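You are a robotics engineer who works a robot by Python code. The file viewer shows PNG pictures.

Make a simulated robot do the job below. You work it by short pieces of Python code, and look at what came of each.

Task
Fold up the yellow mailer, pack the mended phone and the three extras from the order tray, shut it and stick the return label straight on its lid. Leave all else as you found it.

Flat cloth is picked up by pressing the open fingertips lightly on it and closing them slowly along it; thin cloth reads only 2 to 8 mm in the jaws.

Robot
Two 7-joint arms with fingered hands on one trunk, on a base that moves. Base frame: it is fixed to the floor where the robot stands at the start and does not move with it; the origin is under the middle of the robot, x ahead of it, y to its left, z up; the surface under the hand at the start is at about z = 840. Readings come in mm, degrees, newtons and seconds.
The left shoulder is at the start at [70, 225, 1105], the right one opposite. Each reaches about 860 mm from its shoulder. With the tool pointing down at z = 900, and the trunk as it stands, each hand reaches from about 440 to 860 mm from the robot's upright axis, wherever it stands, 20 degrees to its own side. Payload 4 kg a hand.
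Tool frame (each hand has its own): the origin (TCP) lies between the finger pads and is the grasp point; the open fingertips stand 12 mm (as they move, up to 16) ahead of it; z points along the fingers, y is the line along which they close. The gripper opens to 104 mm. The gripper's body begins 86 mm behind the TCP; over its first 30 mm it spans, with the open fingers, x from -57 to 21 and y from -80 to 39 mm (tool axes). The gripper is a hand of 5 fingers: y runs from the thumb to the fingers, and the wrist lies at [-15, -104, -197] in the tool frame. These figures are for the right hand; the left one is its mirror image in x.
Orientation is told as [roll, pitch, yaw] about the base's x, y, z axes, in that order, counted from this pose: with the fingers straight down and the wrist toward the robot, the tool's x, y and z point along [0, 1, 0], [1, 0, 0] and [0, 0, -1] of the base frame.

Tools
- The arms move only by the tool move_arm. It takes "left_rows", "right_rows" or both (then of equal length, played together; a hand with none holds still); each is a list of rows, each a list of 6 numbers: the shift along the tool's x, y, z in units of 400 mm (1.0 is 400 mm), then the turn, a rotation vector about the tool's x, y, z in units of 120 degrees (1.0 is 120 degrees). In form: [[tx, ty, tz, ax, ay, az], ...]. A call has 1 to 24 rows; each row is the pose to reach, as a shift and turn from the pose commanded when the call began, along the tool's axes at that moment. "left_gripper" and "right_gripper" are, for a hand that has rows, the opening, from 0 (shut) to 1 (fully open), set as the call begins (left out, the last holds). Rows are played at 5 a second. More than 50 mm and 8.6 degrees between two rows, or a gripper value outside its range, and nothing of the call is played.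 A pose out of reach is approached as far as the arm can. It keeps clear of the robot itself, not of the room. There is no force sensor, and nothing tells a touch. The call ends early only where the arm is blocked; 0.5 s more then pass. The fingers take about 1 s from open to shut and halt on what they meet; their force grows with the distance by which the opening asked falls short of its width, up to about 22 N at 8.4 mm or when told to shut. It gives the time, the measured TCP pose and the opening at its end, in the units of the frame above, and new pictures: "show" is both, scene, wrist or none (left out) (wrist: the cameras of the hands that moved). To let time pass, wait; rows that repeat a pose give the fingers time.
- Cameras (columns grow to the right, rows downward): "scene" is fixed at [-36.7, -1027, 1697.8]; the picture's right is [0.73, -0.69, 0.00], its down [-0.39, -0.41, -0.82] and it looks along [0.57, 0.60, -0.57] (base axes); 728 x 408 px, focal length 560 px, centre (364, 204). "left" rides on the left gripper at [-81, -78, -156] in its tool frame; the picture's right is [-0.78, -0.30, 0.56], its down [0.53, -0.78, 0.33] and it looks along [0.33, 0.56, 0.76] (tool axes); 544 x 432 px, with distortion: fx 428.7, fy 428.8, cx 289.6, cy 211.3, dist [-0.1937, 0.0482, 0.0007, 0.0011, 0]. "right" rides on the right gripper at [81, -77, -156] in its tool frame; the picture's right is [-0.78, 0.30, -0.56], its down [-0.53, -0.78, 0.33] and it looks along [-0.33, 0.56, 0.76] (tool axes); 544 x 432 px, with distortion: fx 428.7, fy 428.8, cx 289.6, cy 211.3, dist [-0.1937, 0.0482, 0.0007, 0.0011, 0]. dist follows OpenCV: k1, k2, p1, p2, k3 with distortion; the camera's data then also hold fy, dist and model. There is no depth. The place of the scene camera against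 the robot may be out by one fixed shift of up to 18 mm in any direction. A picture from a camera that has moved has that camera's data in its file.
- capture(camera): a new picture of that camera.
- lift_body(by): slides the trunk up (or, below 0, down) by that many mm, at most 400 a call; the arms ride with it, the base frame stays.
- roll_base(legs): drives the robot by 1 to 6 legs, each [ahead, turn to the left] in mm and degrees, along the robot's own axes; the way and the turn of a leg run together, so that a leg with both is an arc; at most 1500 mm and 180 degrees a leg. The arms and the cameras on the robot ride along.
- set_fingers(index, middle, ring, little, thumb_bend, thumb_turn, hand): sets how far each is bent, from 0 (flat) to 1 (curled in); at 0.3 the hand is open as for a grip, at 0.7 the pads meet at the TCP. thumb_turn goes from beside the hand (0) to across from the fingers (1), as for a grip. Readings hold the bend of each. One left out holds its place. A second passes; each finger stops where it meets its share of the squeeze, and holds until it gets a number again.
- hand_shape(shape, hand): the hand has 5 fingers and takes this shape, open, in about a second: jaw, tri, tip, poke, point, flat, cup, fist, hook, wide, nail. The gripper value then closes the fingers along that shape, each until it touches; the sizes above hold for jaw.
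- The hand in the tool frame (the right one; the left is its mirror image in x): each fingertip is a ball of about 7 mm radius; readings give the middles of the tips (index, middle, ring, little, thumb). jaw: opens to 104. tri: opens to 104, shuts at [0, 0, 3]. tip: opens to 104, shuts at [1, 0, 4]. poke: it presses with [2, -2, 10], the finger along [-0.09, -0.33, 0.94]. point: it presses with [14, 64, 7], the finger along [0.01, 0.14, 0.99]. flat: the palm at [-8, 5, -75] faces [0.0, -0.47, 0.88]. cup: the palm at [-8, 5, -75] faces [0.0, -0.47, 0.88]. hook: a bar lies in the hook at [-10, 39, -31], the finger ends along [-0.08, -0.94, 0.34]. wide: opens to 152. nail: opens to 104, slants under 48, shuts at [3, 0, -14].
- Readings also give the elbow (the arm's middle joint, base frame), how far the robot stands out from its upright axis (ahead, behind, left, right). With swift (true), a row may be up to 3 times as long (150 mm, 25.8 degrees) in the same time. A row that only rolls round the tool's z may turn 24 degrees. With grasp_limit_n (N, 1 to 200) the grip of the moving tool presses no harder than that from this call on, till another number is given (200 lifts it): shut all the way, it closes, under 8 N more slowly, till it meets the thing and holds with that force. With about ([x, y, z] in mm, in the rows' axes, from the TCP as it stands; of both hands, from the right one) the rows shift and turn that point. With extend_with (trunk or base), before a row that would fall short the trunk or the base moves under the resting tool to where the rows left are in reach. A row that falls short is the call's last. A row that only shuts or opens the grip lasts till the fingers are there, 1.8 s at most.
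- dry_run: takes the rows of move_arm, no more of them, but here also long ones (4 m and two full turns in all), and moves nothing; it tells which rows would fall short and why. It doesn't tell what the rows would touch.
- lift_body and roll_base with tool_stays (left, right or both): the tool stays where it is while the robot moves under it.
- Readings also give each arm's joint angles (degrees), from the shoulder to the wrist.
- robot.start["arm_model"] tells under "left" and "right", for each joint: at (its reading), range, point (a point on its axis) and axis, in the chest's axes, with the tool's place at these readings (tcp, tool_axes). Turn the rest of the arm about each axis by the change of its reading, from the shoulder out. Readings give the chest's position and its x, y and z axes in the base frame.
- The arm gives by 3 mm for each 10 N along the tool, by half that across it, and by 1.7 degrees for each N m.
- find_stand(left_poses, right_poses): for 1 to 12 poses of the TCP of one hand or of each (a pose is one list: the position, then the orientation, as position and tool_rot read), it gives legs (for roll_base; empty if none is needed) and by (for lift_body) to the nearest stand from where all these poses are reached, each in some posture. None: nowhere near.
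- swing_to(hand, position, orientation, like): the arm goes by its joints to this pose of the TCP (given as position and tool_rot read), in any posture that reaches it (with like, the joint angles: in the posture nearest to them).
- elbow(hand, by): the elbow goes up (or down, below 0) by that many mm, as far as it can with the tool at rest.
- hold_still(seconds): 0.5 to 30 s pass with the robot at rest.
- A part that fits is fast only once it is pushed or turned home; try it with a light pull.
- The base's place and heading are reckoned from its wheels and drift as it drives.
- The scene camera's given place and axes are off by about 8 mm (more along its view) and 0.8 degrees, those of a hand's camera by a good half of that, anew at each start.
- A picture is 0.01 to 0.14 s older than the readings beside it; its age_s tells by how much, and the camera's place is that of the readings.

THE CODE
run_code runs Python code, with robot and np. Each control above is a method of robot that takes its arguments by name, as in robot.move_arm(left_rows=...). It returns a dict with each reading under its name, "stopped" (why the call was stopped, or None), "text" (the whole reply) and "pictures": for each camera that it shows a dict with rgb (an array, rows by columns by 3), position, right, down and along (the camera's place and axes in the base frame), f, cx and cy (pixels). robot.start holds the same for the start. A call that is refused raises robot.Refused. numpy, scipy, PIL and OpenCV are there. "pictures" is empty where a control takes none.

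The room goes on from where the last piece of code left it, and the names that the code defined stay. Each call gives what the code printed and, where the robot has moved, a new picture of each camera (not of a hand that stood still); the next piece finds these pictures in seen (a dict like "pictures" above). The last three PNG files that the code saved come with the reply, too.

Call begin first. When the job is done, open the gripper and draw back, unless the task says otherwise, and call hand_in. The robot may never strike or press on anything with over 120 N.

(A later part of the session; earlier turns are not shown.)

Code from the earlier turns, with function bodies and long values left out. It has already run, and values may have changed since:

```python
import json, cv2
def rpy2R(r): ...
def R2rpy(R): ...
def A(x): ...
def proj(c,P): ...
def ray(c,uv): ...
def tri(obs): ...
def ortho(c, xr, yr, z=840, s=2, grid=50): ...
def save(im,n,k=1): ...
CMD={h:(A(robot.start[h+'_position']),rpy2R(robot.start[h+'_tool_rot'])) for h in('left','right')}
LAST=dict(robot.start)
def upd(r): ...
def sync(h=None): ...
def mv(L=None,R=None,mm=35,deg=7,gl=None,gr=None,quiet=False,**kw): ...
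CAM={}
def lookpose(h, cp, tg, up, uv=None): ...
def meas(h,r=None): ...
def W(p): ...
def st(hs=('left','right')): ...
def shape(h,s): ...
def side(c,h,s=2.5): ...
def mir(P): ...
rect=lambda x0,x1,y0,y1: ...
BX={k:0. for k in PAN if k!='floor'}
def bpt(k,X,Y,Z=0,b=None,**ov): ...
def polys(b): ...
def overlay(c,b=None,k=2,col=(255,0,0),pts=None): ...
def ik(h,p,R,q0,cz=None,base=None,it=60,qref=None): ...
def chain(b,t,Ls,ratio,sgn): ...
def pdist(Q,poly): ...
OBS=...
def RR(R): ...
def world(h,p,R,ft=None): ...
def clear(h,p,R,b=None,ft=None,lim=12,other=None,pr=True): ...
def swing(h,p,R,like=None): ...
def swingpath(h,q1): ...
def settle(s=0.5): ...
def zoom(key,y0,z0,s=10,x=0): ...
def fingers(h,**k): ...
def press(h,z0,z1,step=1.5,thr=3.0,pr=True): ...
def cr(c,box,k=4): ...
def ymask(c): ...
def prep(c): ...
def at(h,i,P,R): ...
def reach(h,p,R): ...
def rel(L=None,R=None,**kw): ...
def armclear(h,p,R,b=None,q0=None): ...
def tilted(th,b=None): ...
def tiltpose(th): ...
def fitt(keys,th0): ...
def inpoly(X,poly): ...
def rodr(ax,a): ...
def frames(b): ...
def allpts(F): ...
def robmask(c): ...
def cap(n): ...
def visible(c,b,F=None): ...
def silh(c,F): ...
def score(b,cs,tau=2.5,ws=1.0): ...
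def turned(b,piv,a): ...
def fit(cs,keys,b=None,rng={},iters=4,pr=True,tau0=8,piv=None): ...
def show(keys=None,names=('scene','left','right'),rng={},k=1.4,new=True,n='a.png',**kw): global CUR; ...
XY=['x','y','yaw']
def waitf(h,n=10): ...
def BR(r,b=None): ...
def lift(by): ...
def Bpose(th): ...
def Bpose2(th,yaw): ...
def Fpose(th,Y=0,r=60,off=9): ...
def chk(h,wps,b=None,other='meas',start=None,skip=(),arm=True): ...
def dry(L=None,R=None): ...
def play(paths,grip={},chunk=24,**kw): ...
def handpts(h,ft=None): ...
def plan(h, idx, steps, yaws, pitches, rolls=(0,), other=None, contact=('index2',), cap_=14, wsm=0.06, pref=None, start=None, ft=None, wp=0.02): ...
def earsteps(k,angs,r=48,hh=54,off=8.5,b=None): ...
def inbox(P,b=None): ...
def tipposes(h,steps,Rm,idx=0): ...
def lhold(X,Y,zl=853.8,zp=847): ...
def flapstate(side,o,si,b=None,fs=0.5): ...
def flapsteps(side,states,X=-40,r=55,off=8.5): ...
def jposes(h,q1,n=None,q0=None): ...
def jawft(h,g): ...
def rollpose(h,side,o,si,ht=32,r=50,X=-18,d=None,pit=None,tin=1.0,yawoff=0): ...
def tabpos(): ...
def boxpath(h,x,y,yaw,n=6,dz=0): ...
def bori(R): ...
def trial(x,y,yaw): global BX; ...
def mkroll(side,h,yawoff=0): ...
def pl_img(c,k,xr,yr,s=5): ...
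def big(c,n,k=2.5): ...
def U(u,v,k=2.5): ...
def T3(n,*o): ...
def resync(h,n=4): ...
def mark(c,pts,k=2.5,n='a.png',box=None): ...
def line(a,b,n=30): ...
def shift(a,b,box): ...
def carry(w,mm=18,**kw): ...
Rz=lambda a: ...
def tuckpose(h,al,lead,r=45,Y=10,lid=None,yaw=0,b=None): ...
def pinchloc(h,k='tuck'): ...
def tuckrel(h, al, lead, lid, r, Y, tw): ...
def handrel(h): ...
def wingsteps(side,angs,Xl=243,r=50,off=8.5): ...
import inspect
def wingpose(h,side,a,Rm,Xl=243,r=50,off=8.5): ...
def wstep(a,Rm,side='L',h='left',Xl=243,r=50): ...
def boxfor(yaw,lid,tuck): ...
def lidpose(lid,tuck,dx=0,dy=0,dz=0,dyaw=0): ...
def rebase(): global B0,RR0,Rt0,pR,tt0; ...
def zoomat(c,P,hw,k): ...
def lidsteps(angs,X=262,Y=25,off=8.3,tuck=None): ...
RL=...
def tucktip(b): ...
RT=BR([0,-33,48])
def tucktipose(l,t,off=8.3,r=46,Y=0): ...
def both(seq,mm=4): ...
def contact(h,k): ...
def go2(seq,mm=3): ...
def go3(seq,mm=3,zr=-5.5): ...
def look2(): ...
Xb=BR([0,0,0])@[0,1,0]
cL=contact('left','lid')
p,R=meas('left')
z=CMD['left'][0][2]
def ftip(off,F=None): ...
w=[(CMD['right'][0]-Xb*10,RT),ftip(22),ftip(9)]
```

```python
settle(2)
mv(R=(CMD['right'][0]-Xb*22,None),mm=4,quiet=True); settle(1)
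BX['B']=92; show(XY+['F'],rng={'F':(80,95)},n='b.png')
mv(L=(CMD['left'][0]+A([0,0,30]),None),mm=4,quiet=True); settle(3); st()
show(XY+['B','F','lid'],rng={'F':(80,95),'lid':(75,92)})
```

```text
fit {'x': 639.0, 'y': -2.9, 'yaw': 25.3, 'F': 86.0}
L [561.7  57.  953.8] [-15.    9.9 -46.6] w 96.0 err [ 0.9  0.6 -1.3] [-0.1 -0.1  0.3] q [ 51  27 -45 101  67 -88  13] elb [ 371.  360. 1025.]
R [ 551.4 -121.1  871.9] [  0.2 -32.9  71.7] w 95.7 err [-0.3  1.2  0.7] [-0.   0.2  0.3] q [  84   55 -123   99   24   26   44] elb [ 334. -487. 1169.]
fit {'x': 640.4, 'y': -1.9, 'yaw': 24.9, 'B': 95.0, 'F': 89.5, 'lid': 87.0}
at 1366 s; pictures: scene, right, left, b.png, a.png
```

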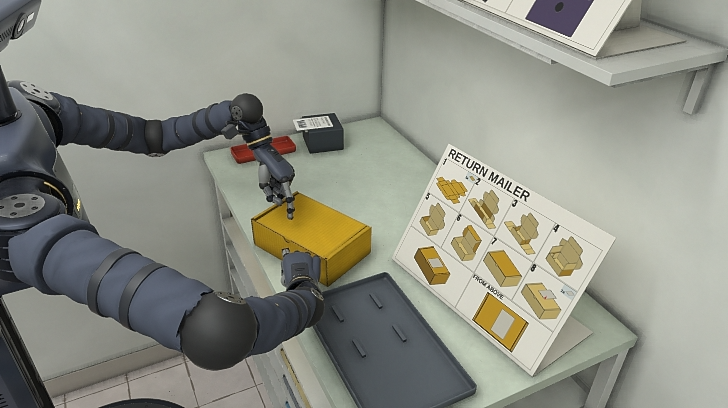

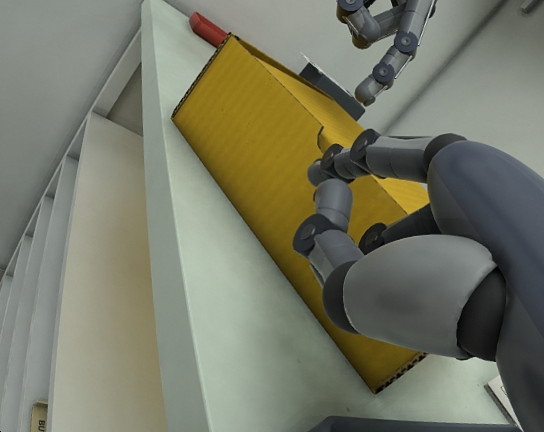

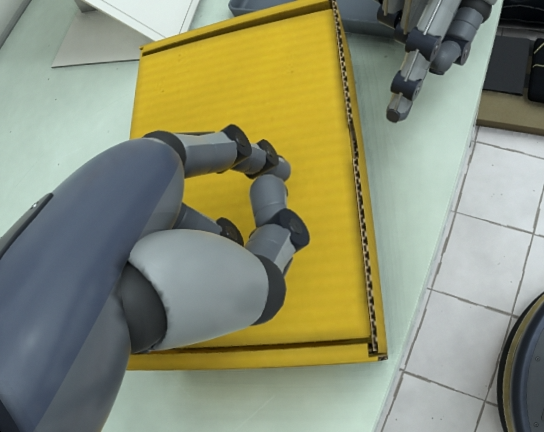

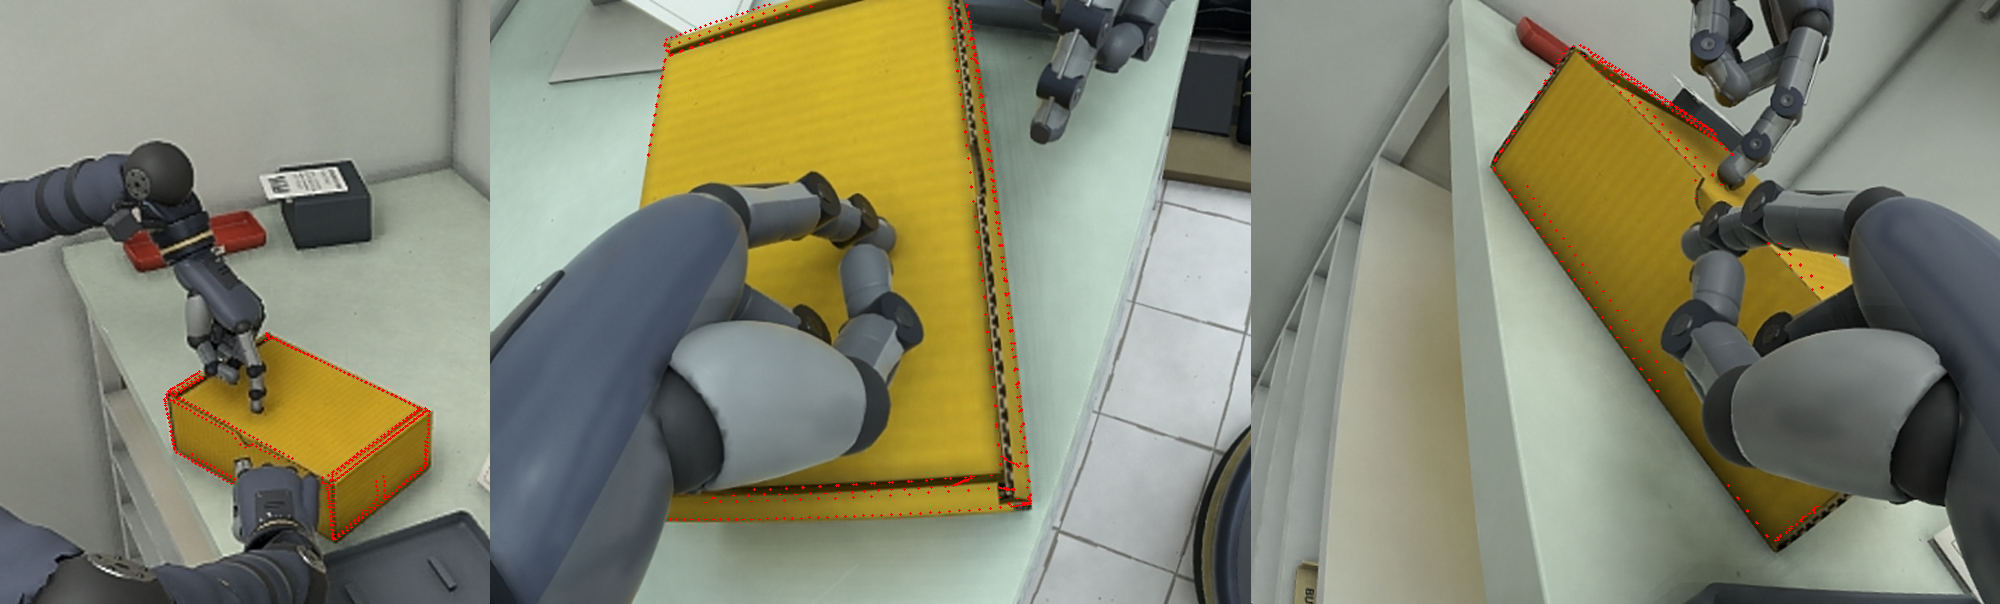

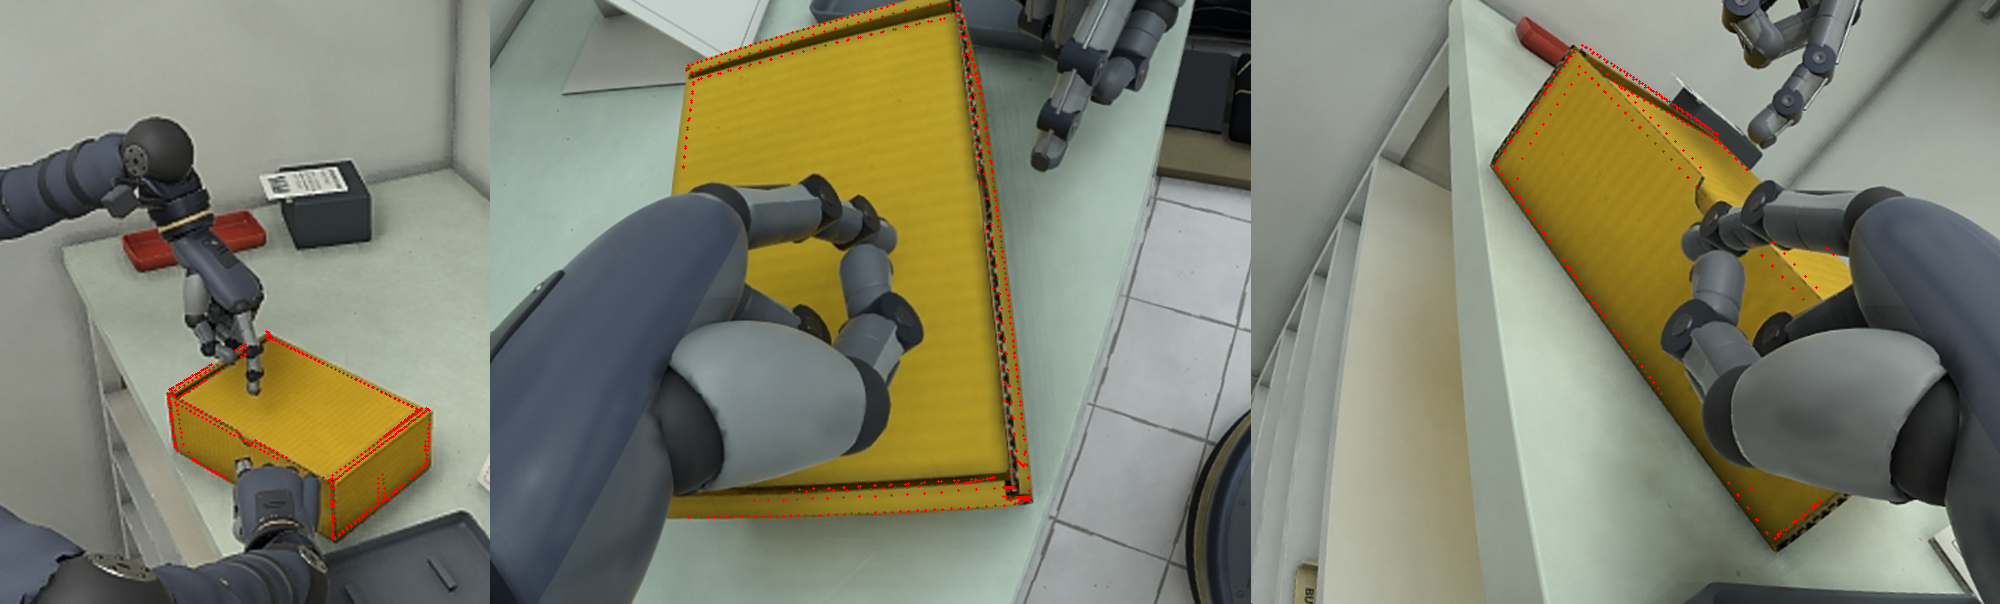

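```python
BX.update(F=91,B=91,lid=91,tuck=89)
mv(L=(CMD['left'][0]+A([0,20,70]),None),mm=20,quiet=True)
w=[(CMD['right'][0]-Xb*15+A([0,0,40]),RT),(A([530,-190,1010]),RT),(A([550,-250,1040]),rpy2R([0,-25,45]))]
chk('right',w); 
if dry(R=w): mv(R=w,mm=25)
upd(robot.elbow(hand='right',by=-200)); st()
```

```text
chk r  ikerr 1 elbv -493 q [ 138   83 -147  122  -67   19  154]
dry: every row is in reach
R [ 550.3 -250.1 1040.5] [  0.  -24.9  45.2] w 95.7 err [ 0.3 -0.1  0.5] [-0.1  0.1  0.2] q [ 136   84 -144  122  -68   21  155] elb [ 178. -551. 1222.]
L [ 562.    76.9 1026. ] [-15.    9.9 -46.6] w 96.0 err [1.2 0.5 0.9] [-0.1 -0.1  0.3] q [ 58  29 -42 102  74 -94  16] elb [ 391.  370. 1062.]
R [ 549.8 -248.2 1040.2] [ -0.1 -24.8  45.2] w 95.7 err [-0.2  1.8  0.2] [-0.2  0.1  0.2] q [ 17  78 -16 122 -84  37 163] elb [ 175. -546. 1141.]
at 1373 s; pictures: scene, right, left
```

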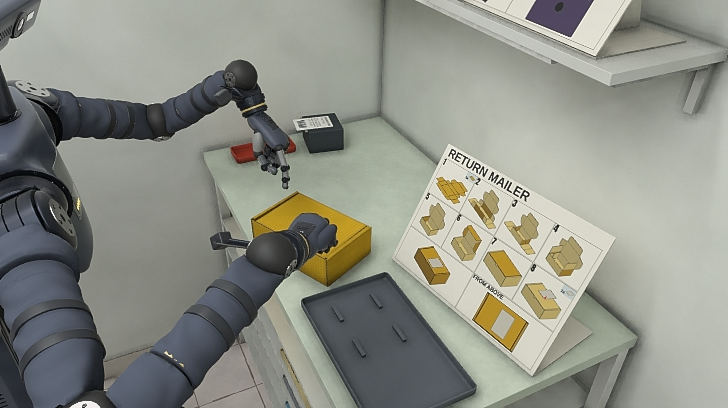

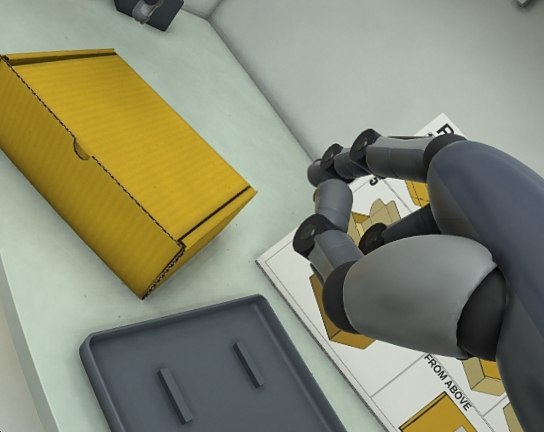

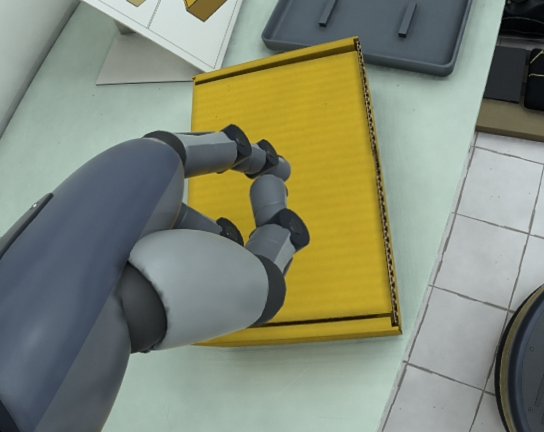

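```python
mv(R=(A([560,-280,1100]),None),mm=25)
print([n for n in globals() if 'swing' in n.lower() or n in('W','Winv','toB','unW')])
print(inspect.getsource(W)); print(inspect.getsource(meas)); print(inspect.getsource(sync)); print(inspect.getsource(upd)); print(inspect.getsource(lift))
```

```text
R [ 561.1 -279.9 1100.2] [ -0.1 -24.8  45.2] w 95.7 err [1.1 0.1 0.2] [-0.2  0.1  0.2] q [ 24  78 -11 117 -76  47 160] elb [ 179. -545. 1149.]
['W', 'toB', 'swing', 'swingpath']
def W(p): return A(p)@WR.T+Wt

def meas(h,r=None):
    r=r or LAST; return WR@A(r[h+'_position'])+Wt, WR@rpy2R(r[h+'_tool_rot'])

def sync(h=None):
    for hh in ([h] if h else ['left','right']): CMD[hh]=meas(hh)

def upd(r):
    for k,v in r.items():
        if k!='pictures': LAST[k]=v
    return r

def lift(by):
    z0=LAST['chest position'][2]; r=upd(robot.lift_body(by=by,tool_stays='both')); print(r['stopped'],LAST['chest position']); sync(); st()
at 1374 s; pictures: scene, right
```

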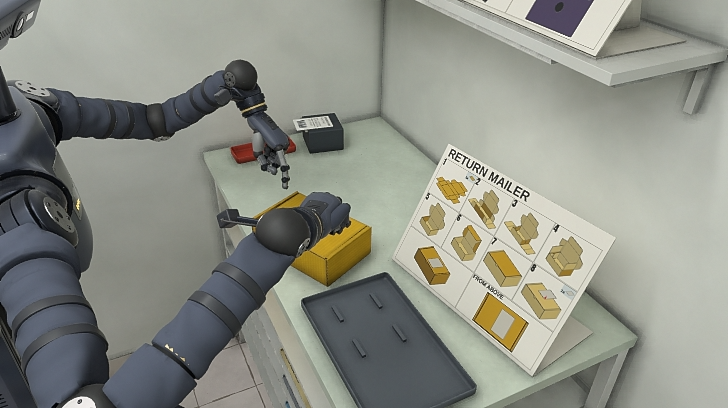

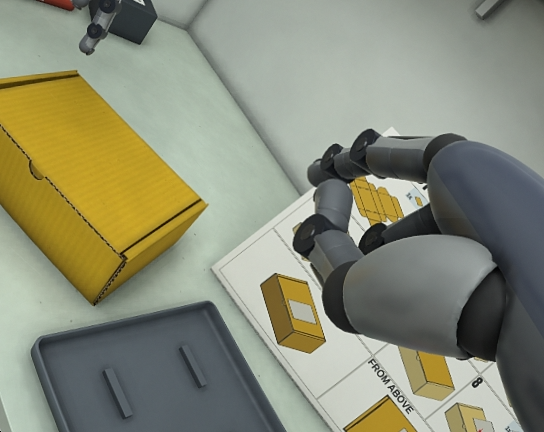

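```python
pT,RTg=A([560,-300,1090]),rpy2R([0,-30,35])
q1,e,el=ik('right',pT,RTg,A([18,50,-16,116,84,-37,-20])); print(q1.round(),e,el.round())
swingpath('right',q1)
```

```text
[ -6.  75.  16. 123.  92. -40. -10.] 0.03128429842622874 [ 143. -546. 1123.]
[ 561. -279. 1102.] [ -0. -25.  45.] [ 180. -548. 1148.]
[ 562. -233. 1186.] [ -7. -51.  59.] [ 174. -547. 1141.]
[ 590. -257. 1250.] [-12. -69.  53.] [ 168. -547. 1136.]
[ 624. -309. 1239.] [  2. -67.  24.] [ 160. -546. 1130.]
[ 621. -331. 1163.] [  1. -49.  19.] [ 152. -546. 1126.]
[ 560. -300. 1090.] [ -0. -30.  35.] [ 143. -546. 1123.]
at 1374 s; pictures: none, as the robot has not moved
```

```python
swing('right',pT,RTg,like=q1); upd(robot.elbow(hand='right',by=-120)); st(['right'])
shape('left','jaw')
OBS['label']=([775,440,915],[900,535,930])
V1=(A([690,330,1010]),rpy2R([0,-35,10]))
V2=(A([700,440,975]),rpy2R([0,-60,-5]))
for V in (V1,V2):
    cp=V[0]+V[1]@CAM['left'][0]; Rc=V[1]@CAM['left'][1]
    for P in ([779,453,924],[796,527,922],[880,430,925]):
        d=Rc.T@(A(P)-cp); print((289.6+428.7*d[0]/d[2]).round(),(211+428.7*d[1]/d[2]).round(),end=' | ')
    print(cp.round())
chk('left',[(A([600,200,1060]),rpy2R([0,-15,-20])),V1,V2])
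```

```text
R [ 559.1 -300.2 1091.4] [  0.  -30.1  35. ] w 95.7 err [-0.9 -0.2  1.4] [ 0.1 -0.1  0. ] q [ -4  74  16 122  91 -42 -10] elb [ 148. -542. 1116.]
R [ 560.6 -299.1 1088.6] [  0.2 -30.3  35. ] w 95.7 err [ 0.6  0.9 -1.4] [ 0.3 -0.1  0.1] q [ 11  50  18 122  80 -68 -12] elb [ 190. -482. 1002.]
267.0 340.0 | 215.0 351.0 | 309.0 252.0 | [ 553.  223. 1094.]
353.0 342.0 | 268.0 385.0 | 391.0 286.0 | [519. 374. 986.]
chk l  ikerr 0 elbv 484 q [  5  46  -1  89 -11   6  57]
at 1380 s; pictures: scene, right
```

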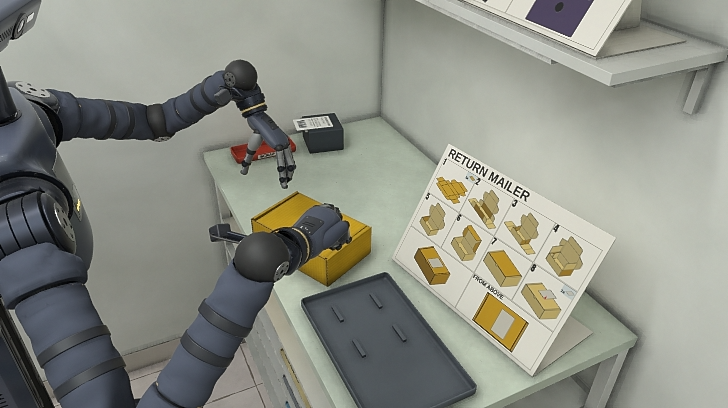

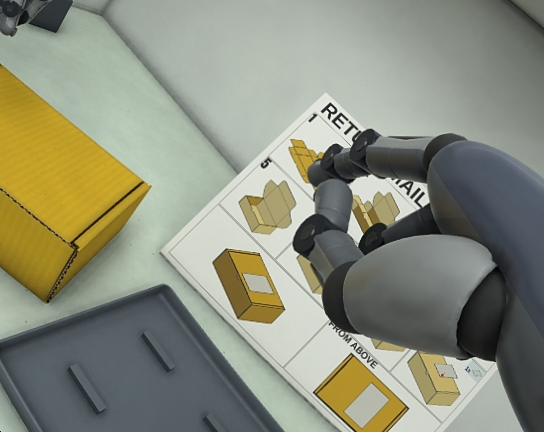

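```python
tg=A([825,478,925])
def tryview(cp,up=(1,0,1),uv=(420,230),rolls=range(-60,61,15)):
    best=[]
    for ro in rolls:
        z=tg-A(cp); z/=np.linalg.norm(z); u=rodr(z,np.radians(ro))@A(up,) 
        V=lookpose('left',cp,tg,u,uv); q,e,el=ik('left',*V,A([35,35,-20,80,60,-50,0])); res=clear('left',*V,lim=25,pr=False)
        print(ro,V[0].round(),R2rpy(V[1]).round(),q.round().astype(int),round(e),el.round(),[(k,m,round(d)) for d,k,m in res[:2]])
tryview([640,340,1130]); print(); tryview([580,400,1000])
```

```text
-60 [704. 424. 969.] [-50.  -2.  92.] [ 27   2  13 100 -33 -72  87] 0 [294. 241. 917.] []
-45 [701. 438. 976.] [-42. -10.  81.] [ 25  13   8 101 -23 -74  78] 0 [282. 301. 920.] []
-30 [702. 451. 985.] [-33. -17.  69.] [ 25  23   3 100 -12 -74  69] 0 [275. 357. 937.] []
-15 [706. 462. 996.] [-22. -22.  55.] [ 27  33  -2  99  -2 -73  60] 0 [272. 405. 966.] []
0 [ 713.  470. 1007.] [-10. -24.  40.] [ 31  41  -9  96   7 -71  50] 0 [275. 439. 998.] []
15 [ 722.  475. 1019.] [  2. -23.  26.] [ 37  46 -15  93  16 -69  37] 0 [ 284.  460. 1029.] []
30 [ 733.  476. 1030.] [ 13. -20.  11.] [ 44  49 -22  88  23 -68  22] 0 [ 298.  468. 1056.] []
45 [ 746.  474. 1040.] [ 23. -14.  -1.] [ 52  49 -29  83  29 -68   7] 0 [ 316.  467. 1078.] []
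60 [ 758.  468. 1047.] [ 31.  -6. -13.] [ 59  47 -35  78  34 -69  -9] 0 [ 336.  460. 1096.] []

-60 [726. 466. 893.] [-76.  -6.  80.] [ 21  -4  37  81  15 -15  46] 0 [262. 215. 901.] [('scrap', 'little1', -8), ('table', 'little2', 12)]
-45 [724. 480. 900.] [-69. -19.  74.] [ 17   4  30  81  18 -14  39] 0 [244. 260. 895.] [('scrap', 'palm', 10), ('label', 'index2', 25)]
-30 [723. 492. 909.] [-59. -30.  66.] [ 15  13  24  81  20 -14  33] 0 [230. 305. 899.] [('scrap', 'thumb2', 16), ('wallL', 'little2', 20)]
-15 [724. 502. 922.] [-46. -40.  54.] [ 14  21  18  82  22 -14  27] 0 [219. 349. 910.] [('wallL', 'little2', 12), ('scrap', 'thumb2', 17)]
0 [726. 509. 936.] [-29. -47.  38.] [ 13  29  12  82  23 -14  21] 0 [213. 389. 929.] [('wallL', 'little2', 10)]
15 [730. 511. 951.] [ -7. -49.  18.] [ 14  37   6  83  24 -15  15] 0 [211. 425. 953.] [('wallL', 'little2', 17)]
30 [735. 510. 966.] [ 14. -47.  -3.] [ 16  44  -1  84  26 -17   8] 0 [214. 453. 980.] []
45 [741. 505. 980.] [ 31. -40. -19.] [ 20  49  -8  85  28 -20  -2] 0 [ 221.  474. 1005.] []
60 [747. 496. 992.] [ 44. -30. -31.] [ 25  53 -16  86  30 -23 -12] 0 [ 232.  486. 1028.] []
at 1380 s; pictures: none, as the robot has not moved
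```

```python
def viewpose(cp,ro,up=(1,0,1),uv=(420,230)):
    z=tg-A(cp); z/=np.linalg.norm(z); return lookpose('left',cp,tg,rodr(z,np.radians(ro))@A(up),uv)
V1=viewpose([640,320,1130],35); V2=viewpose([570,380,985],35)
mid=(A([640,260,1060]),rpy2R([0,-10,-15]))
chk('left',[mid,V1,V2]); TV=[]
if dry(L=[mid,V1,V2]):
    mv(L=[mid,V1],mm=30); settle(); TV.append(cap('left'))
    mv(L=V2,mm=25); settle(); TV.append(cap('left')); TV.append(cap('scene'))
    save(np.hstack([zoomat(TV[0],tg,125,4),zoomat(TV[1],tg,125,4)]),'a.png')
```

```text
chk l  ikerr 1 elbv 505 q [ 15  53 -14  90 -17 -19  53]
dry: every row is in reach
L [ 730.3  463.8 1038. ] [ 18.8 -18.5   8.9] w 96.5 err [-1.6  0.6 -1.3] [-0.2 -0.2  0.4] q [ 50  52 -33  90  23 -70  26] elb [ 301.  474. 1078.]
elbow lowered 502 440
L [723.  498.1 969.9] [ 26.8 -46.9 -10.7] w 96.6 err [ 0.5  0.8 -1.4] [ 0.  -0.1 -0.1] q [ 12  40   2  90  11 -18  10] elb [202. 437. 963.]
at 1392 s; pictures: scene, left, a.png
```

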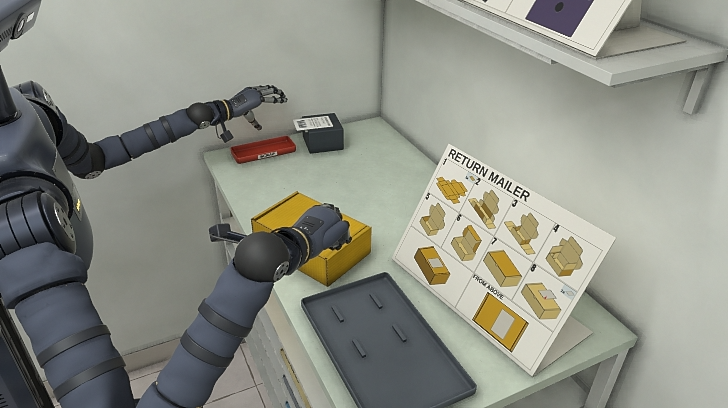

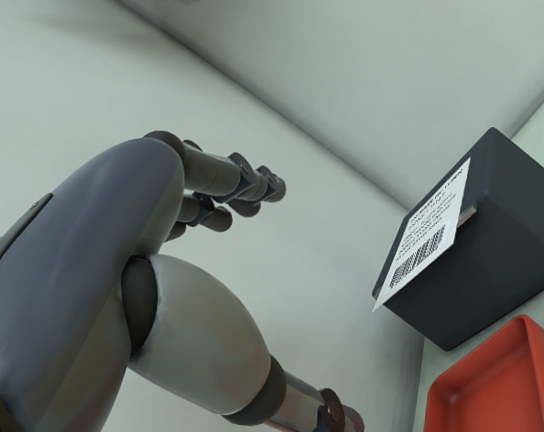

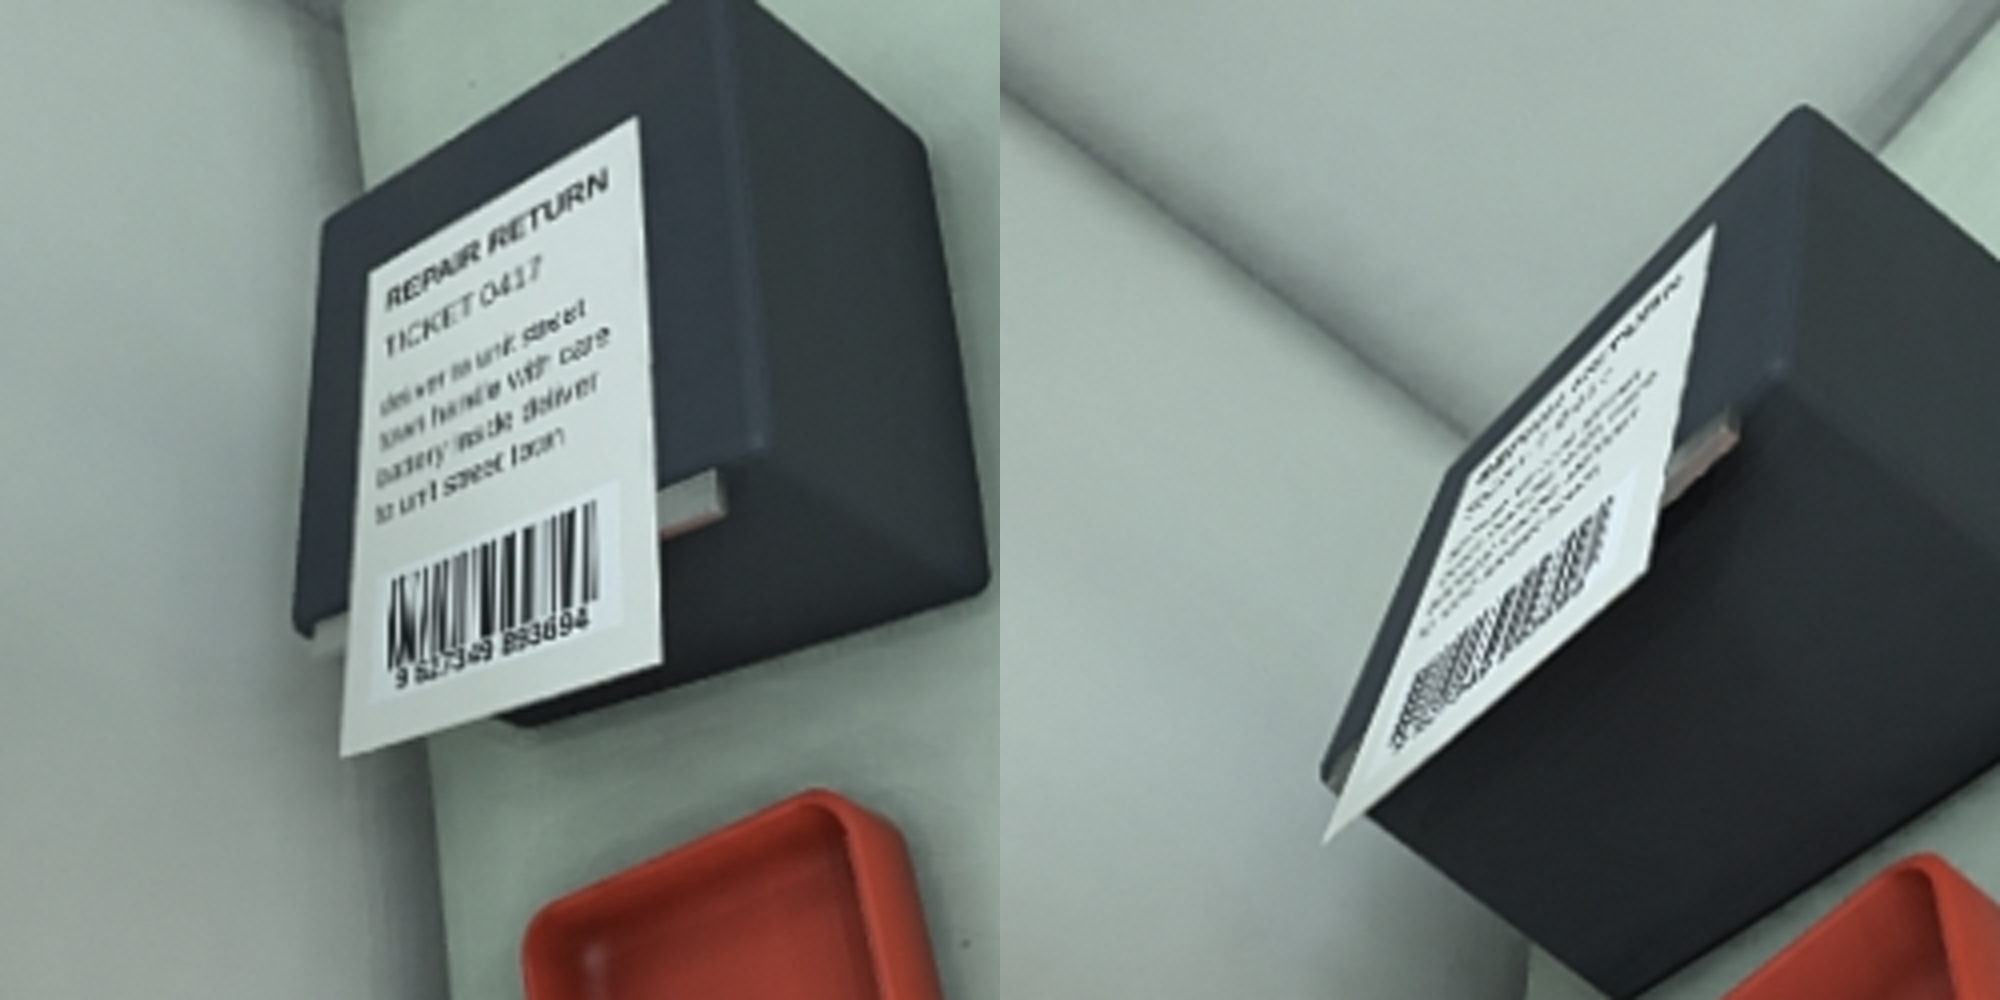

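```python
def unz(c,P,hw,k,u,v):
    q=proj(c,A([P]))[0]; x0=int(max(0,q[0]-hw)); y0=int(max(0,q[1]-hw)); return (x0+(u+.5)/k-.5,y0+(v+.5)/k-.5)
pts={'BR':((638,117),(715,224)),'BL':((368,272),(478,465)),'FL':((341,757),(324,843)),'FR':((662,664),(648,568)),'bar':((725,508),(738,427)),'dFR':((768,445),(788,365)),'dFRbot':((990,585),None)}
LB={}
for k,(a,b) in pts.items():
    if b is None: continue
    p,e=tri([(TV[0],unz(TV[0],tg,125,4,*a)),(TV[1],unz(TV[1],tg,125,4,*b))]); LB[k]=p; print(k,p.round(1),e)
for a,b in(('FR','BR'),('FL','BL'),('FR','FL'),('BR','BL')): d=LB[b]-LB[a]; print(a,b,np.linalg.norm(d).round(1),np.degrees(np.arctan2(d[1],d[0])).round(1))
save(np.hstack([ortho(TV[0],(740,940),(400,580),z=LB['FR'][2],s=4),ortho(TV[2],(740,940),(400,580),z=LB['FR'][2],s=4)]),'a.png')
```

```text
BR [899.5 436.7 914. ] [0.1, 0.1]
BL [914.2 510.4 914.9] [1.6, 1.6]
FL [802.  534.3 913.8] [0.6, 0.6]
FR [786.2 458.5 914.1] [0.6, 0.6]
bar [808.7 441.8 911.8] [0.6, 0.6]
dFR [816.4 432.1 910.4] [0.4, 0.4]
FR BR 115.4 -10.9
FL BL 114.7 -12.0
FR FL 77.5 78.2
BR BL 75.1 78.7
at 1392 s; pictures: a.png
```

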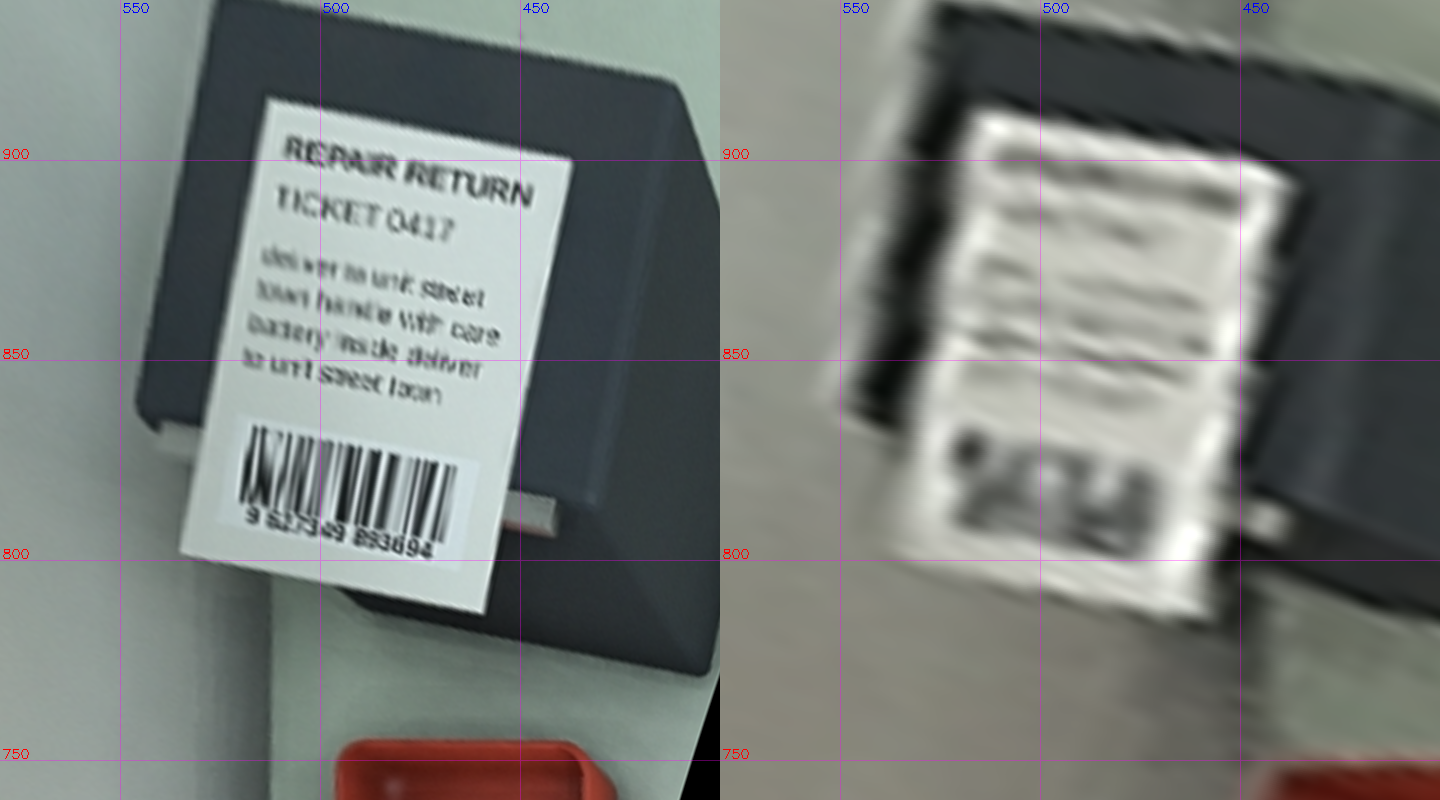

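```python
OBS['label']=([786,436,912],[915,535,916]); OBS['disp']=([815,410,840],[945,550,913])
show(XY,names=('scene','right'),n='b.png')
B0=dict(BX); S=[]
for s in (0,.25,.5,.75,1):
    b=dict(B0,yaw=B0['yaw']+(-8-B0['yaw'])*s,x=B0['x']+8*s,y=B0['y']+48*s); S.append((bpt('floor',-52,-125.5,52,b=b),b,('oR','sR')))
S=[(bpt('floor',-52,-145,100),dict(B0),()),(bpt('floor',-52,-140,52),dict(B0),())]+S
PB=plan('right',0,S,yaws=range(10,81,10),pitches=range(-40,1,10),rolls=(0,15,30),pref=(15,-20,40))
chk('right',PB[:2]); dry(R=PB)
```

```text
fit {'x': 639.4, 'y': -6.0, 'yaw': 24.8}
0 (15, -20, 30) [ 631 -214  918]  |q [ 33  37 -17  82  92 -74 -43] e 0 [ 290 -420  989]
1 (15, -20, 30) [ 629 -210  870]  |q [ 29  35 -18  78  92 -71 -49] e 0 [ 282 -410  975]
2 (15, -20, 30) [ 623 -197  870] oR/index2:-0 eFR/index2:2 iR/index2:6 sR/index1:8 |q [ 28  35 -19  81  91 -70 -47] e 0 [ 277 -408  971]
3 (15, -20, 30) [ 605 -184  870] oR/index2:-0 eFR/index2:2 iR/index2:6 sR/index1:8 |q [ 25  36 -18  87  90 -68 -44] e 0 [ 263 -412  965]
4 (15, -20, 30) [ 588 -169  870] oR/index2:-0 eFR/index2:1 iR/index2:6 sR/index1:8 |q [ 22  36 -19  92  88 -66 -41] e 0 [ 251 -414  960]
5 (15, -20, 30) [ 571 -151  870] oR/index2:-0 eFR/index2:1 iR/index2:6 sR/index1:8 |q [ 20  36 -19  96  86 -64 -38] e 0 [ 240 -414  955]
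6 (15, -20, 30) [ 556 -130  870] oR/index2:-0 eFR/index2:1 iR/index2:6 sR/index1:7 |q [ 18  36 -21 101  83 -62 -34] e 0 [ 232 -411  950]
chk r oR/index2:14@[ 629 -210  870] ikerr 0 elbv -398 q [ 28  32 -14  78  88 -74 -49]
dry: every row is in reach
at 1396 s; pictures: scene, b.png
```

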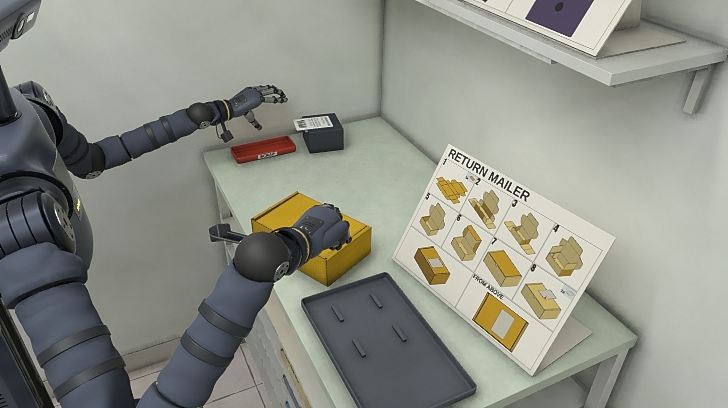

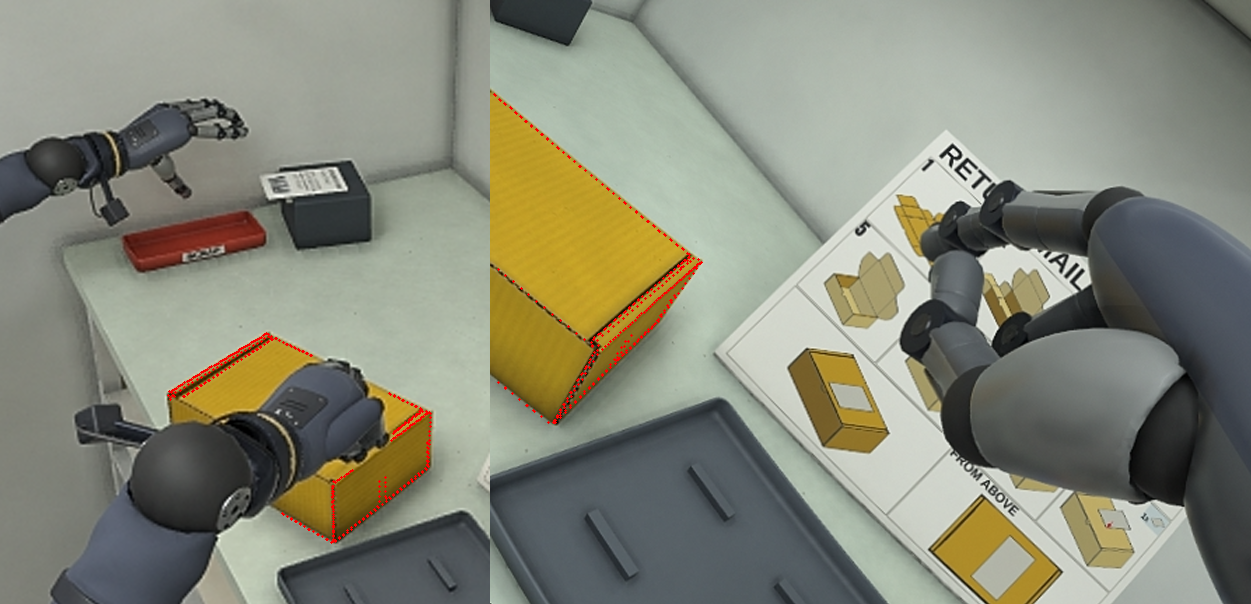

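```python
VC=lookpose('right',[600,-270,1080],[830,-390,905],(0.3,0.5,1),(170,230))
print(VC[0].round(),R2rpy(VC[1]).round()); chk('right',[VC])
if dry(R=VC):
    carry([VC],mm=25); cc=cap('right'); save(cv2.resize(cc['rgb'][:,:340],None,fx=3.5,fy=3.5,interpolation=cv2.INTER_CUBIC),'a.png')
```

```text
[ 711. -392.  984.] [  3. -31. -21.]
chk r  ikerr 0 elbv -366 q [ 22  25   1 104   2 -62  26]
dry: every row is in reach
R [ 711.9 -391.9  983.5] [  2.9 -30.7 -21.2] w 95.7 err [ 0.6 -0.1 -0.2] [ 0.1  0.  -0. ] q [ 22  25   2 104   2 -62  25] elb [ 265. -366.  935.]
at 1401 s; pictures: scene, right, a.png
```

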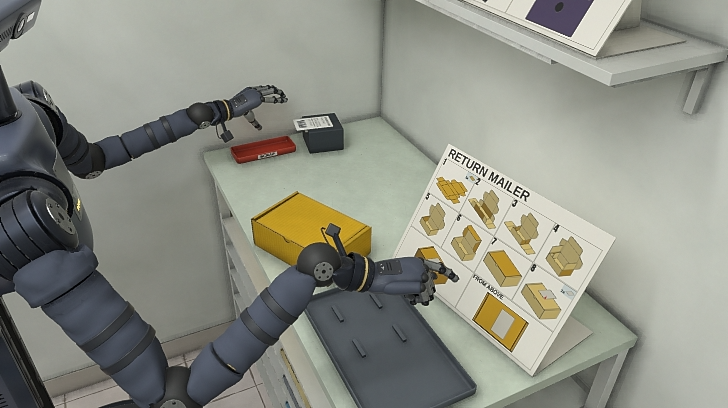

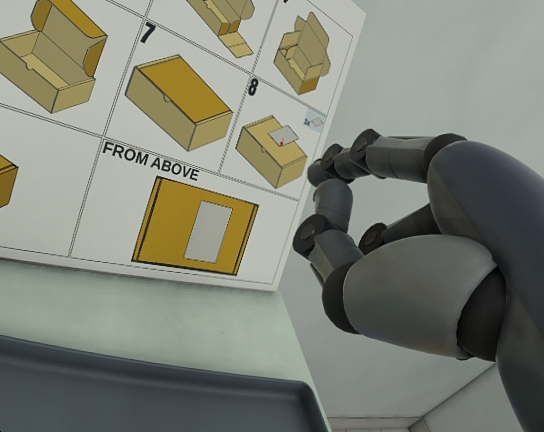

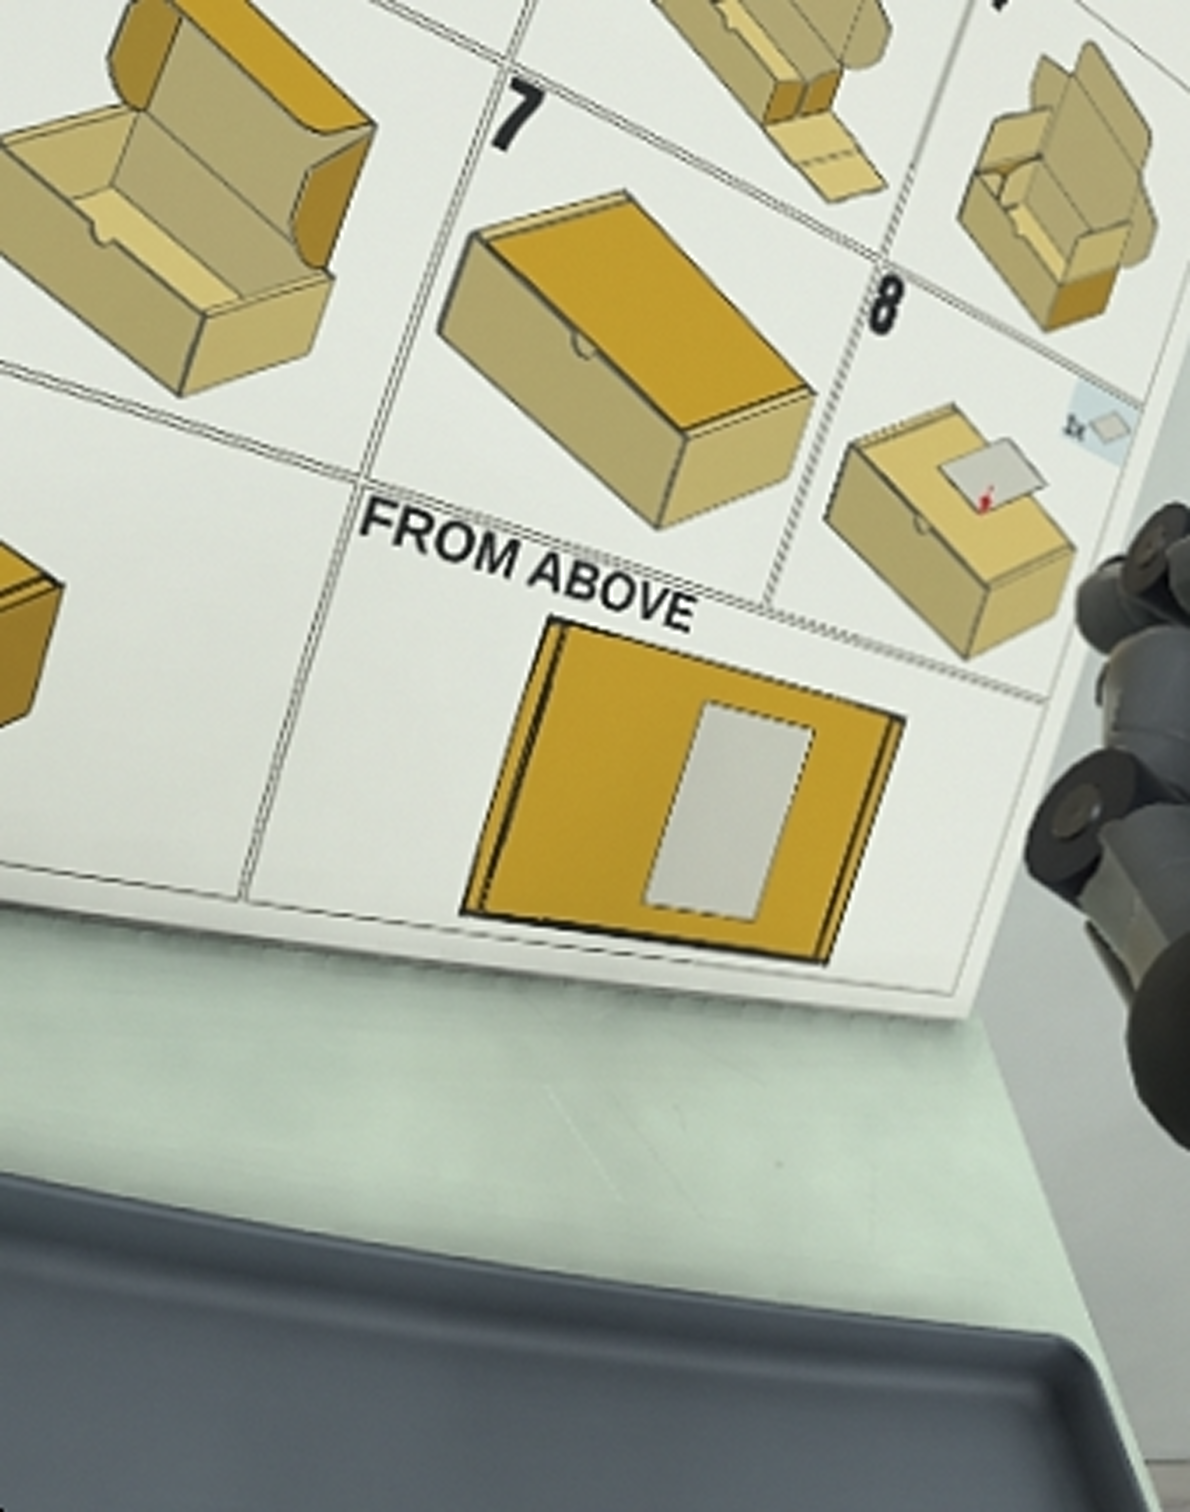

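```python
def nrm(c,uvs):
    Rc=np.stack([c['right'],c['down'],c['along']],1); d=A([ray(c,((u+.5)/3.5-.5,(v+.5)/3.5-.5))[0] for u,v in uvs])@Rc; return (d[:,:2]/d[:,2:]).astype(np.float32)
H=cv2.getPerspectiveTransform(nrm(cc,[(550,616),(906,718),(827,965),(459,914)]),np.float32([[78.3,117.3],[78.3,-117.3],[-78.3,-117.3],[-78.3,117.3]]))
q=cv2.perspectiveTransform(nrm(cc,[(706,700),(815,728),(754,922),(643,904)])[None],H)[0]; print(q.round(1),q.mean(0).round(1))
w=[(A([640,-290,1000]),rpy2R([10,-20,25]))]+PB[:2]
chk('right',w)
if dry(R=w+PB[2:]):
    carry(w,mm=22); mv(R=PB[2:],mm=6,deg=4); settle()
    BX.update(S[-1][1]); show(XY,names=('scene','right'),piv=None,rng={'yaw':(-20,20)})
```

```text
[[ 57.9  17.2]
 [ 58.5 -56.6]
 [-58.7 -56.9]
 [-58.2  16.7]] [ -0.1 -19.9]
chk r oR/index2:14@[ 629 -210  870] ikerr 0 elbv -377 q [ 28  31 -11  78  86 -76 -49]
dry: every row is in reach
R [ 639.5 -289.3 1002. ] [  9.7 -19.9  25.2] w 95.7 err [-0.5  0.7  2. ] [-0.3 -0.   0.1] q [ 24  41   0 104  67 -70  -9] elb [ 250. -444.  986.]
R [ 629.6 -214.5  917.4] [ 14.9 -20.   55.1] w 95.7 err [-1.1 -0.2 -0.3] [-0.1 -0.1  0.3] q [ 31  33 -11  82  87 -79 -44] elb [ 291. -400.  971.]
R [ 628.4 -209.6  869.2] [ 14.9 -20.   54.9] w 95.7 err [-0.2  0.2 -0.5] [-0.1 -0.1  0.1] q [ 28  30 -11  78  86 -76 -50] elb [ 282. -387.  960.]
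R [ 556.  -129.7  870.9] [ 15.  -19.9  54.8] w 95.7 err [-0.   0.3  1.2] [-0.1  0.1 -0. ] q [ 16  29 -14 101  78 -69 -35] elb [ 226. -382.  929.]
fit {'x': 614.5, 'y': 57.1, 'yaw': 6.8}
at 1413 s; pictures: scene, right, a.png
```

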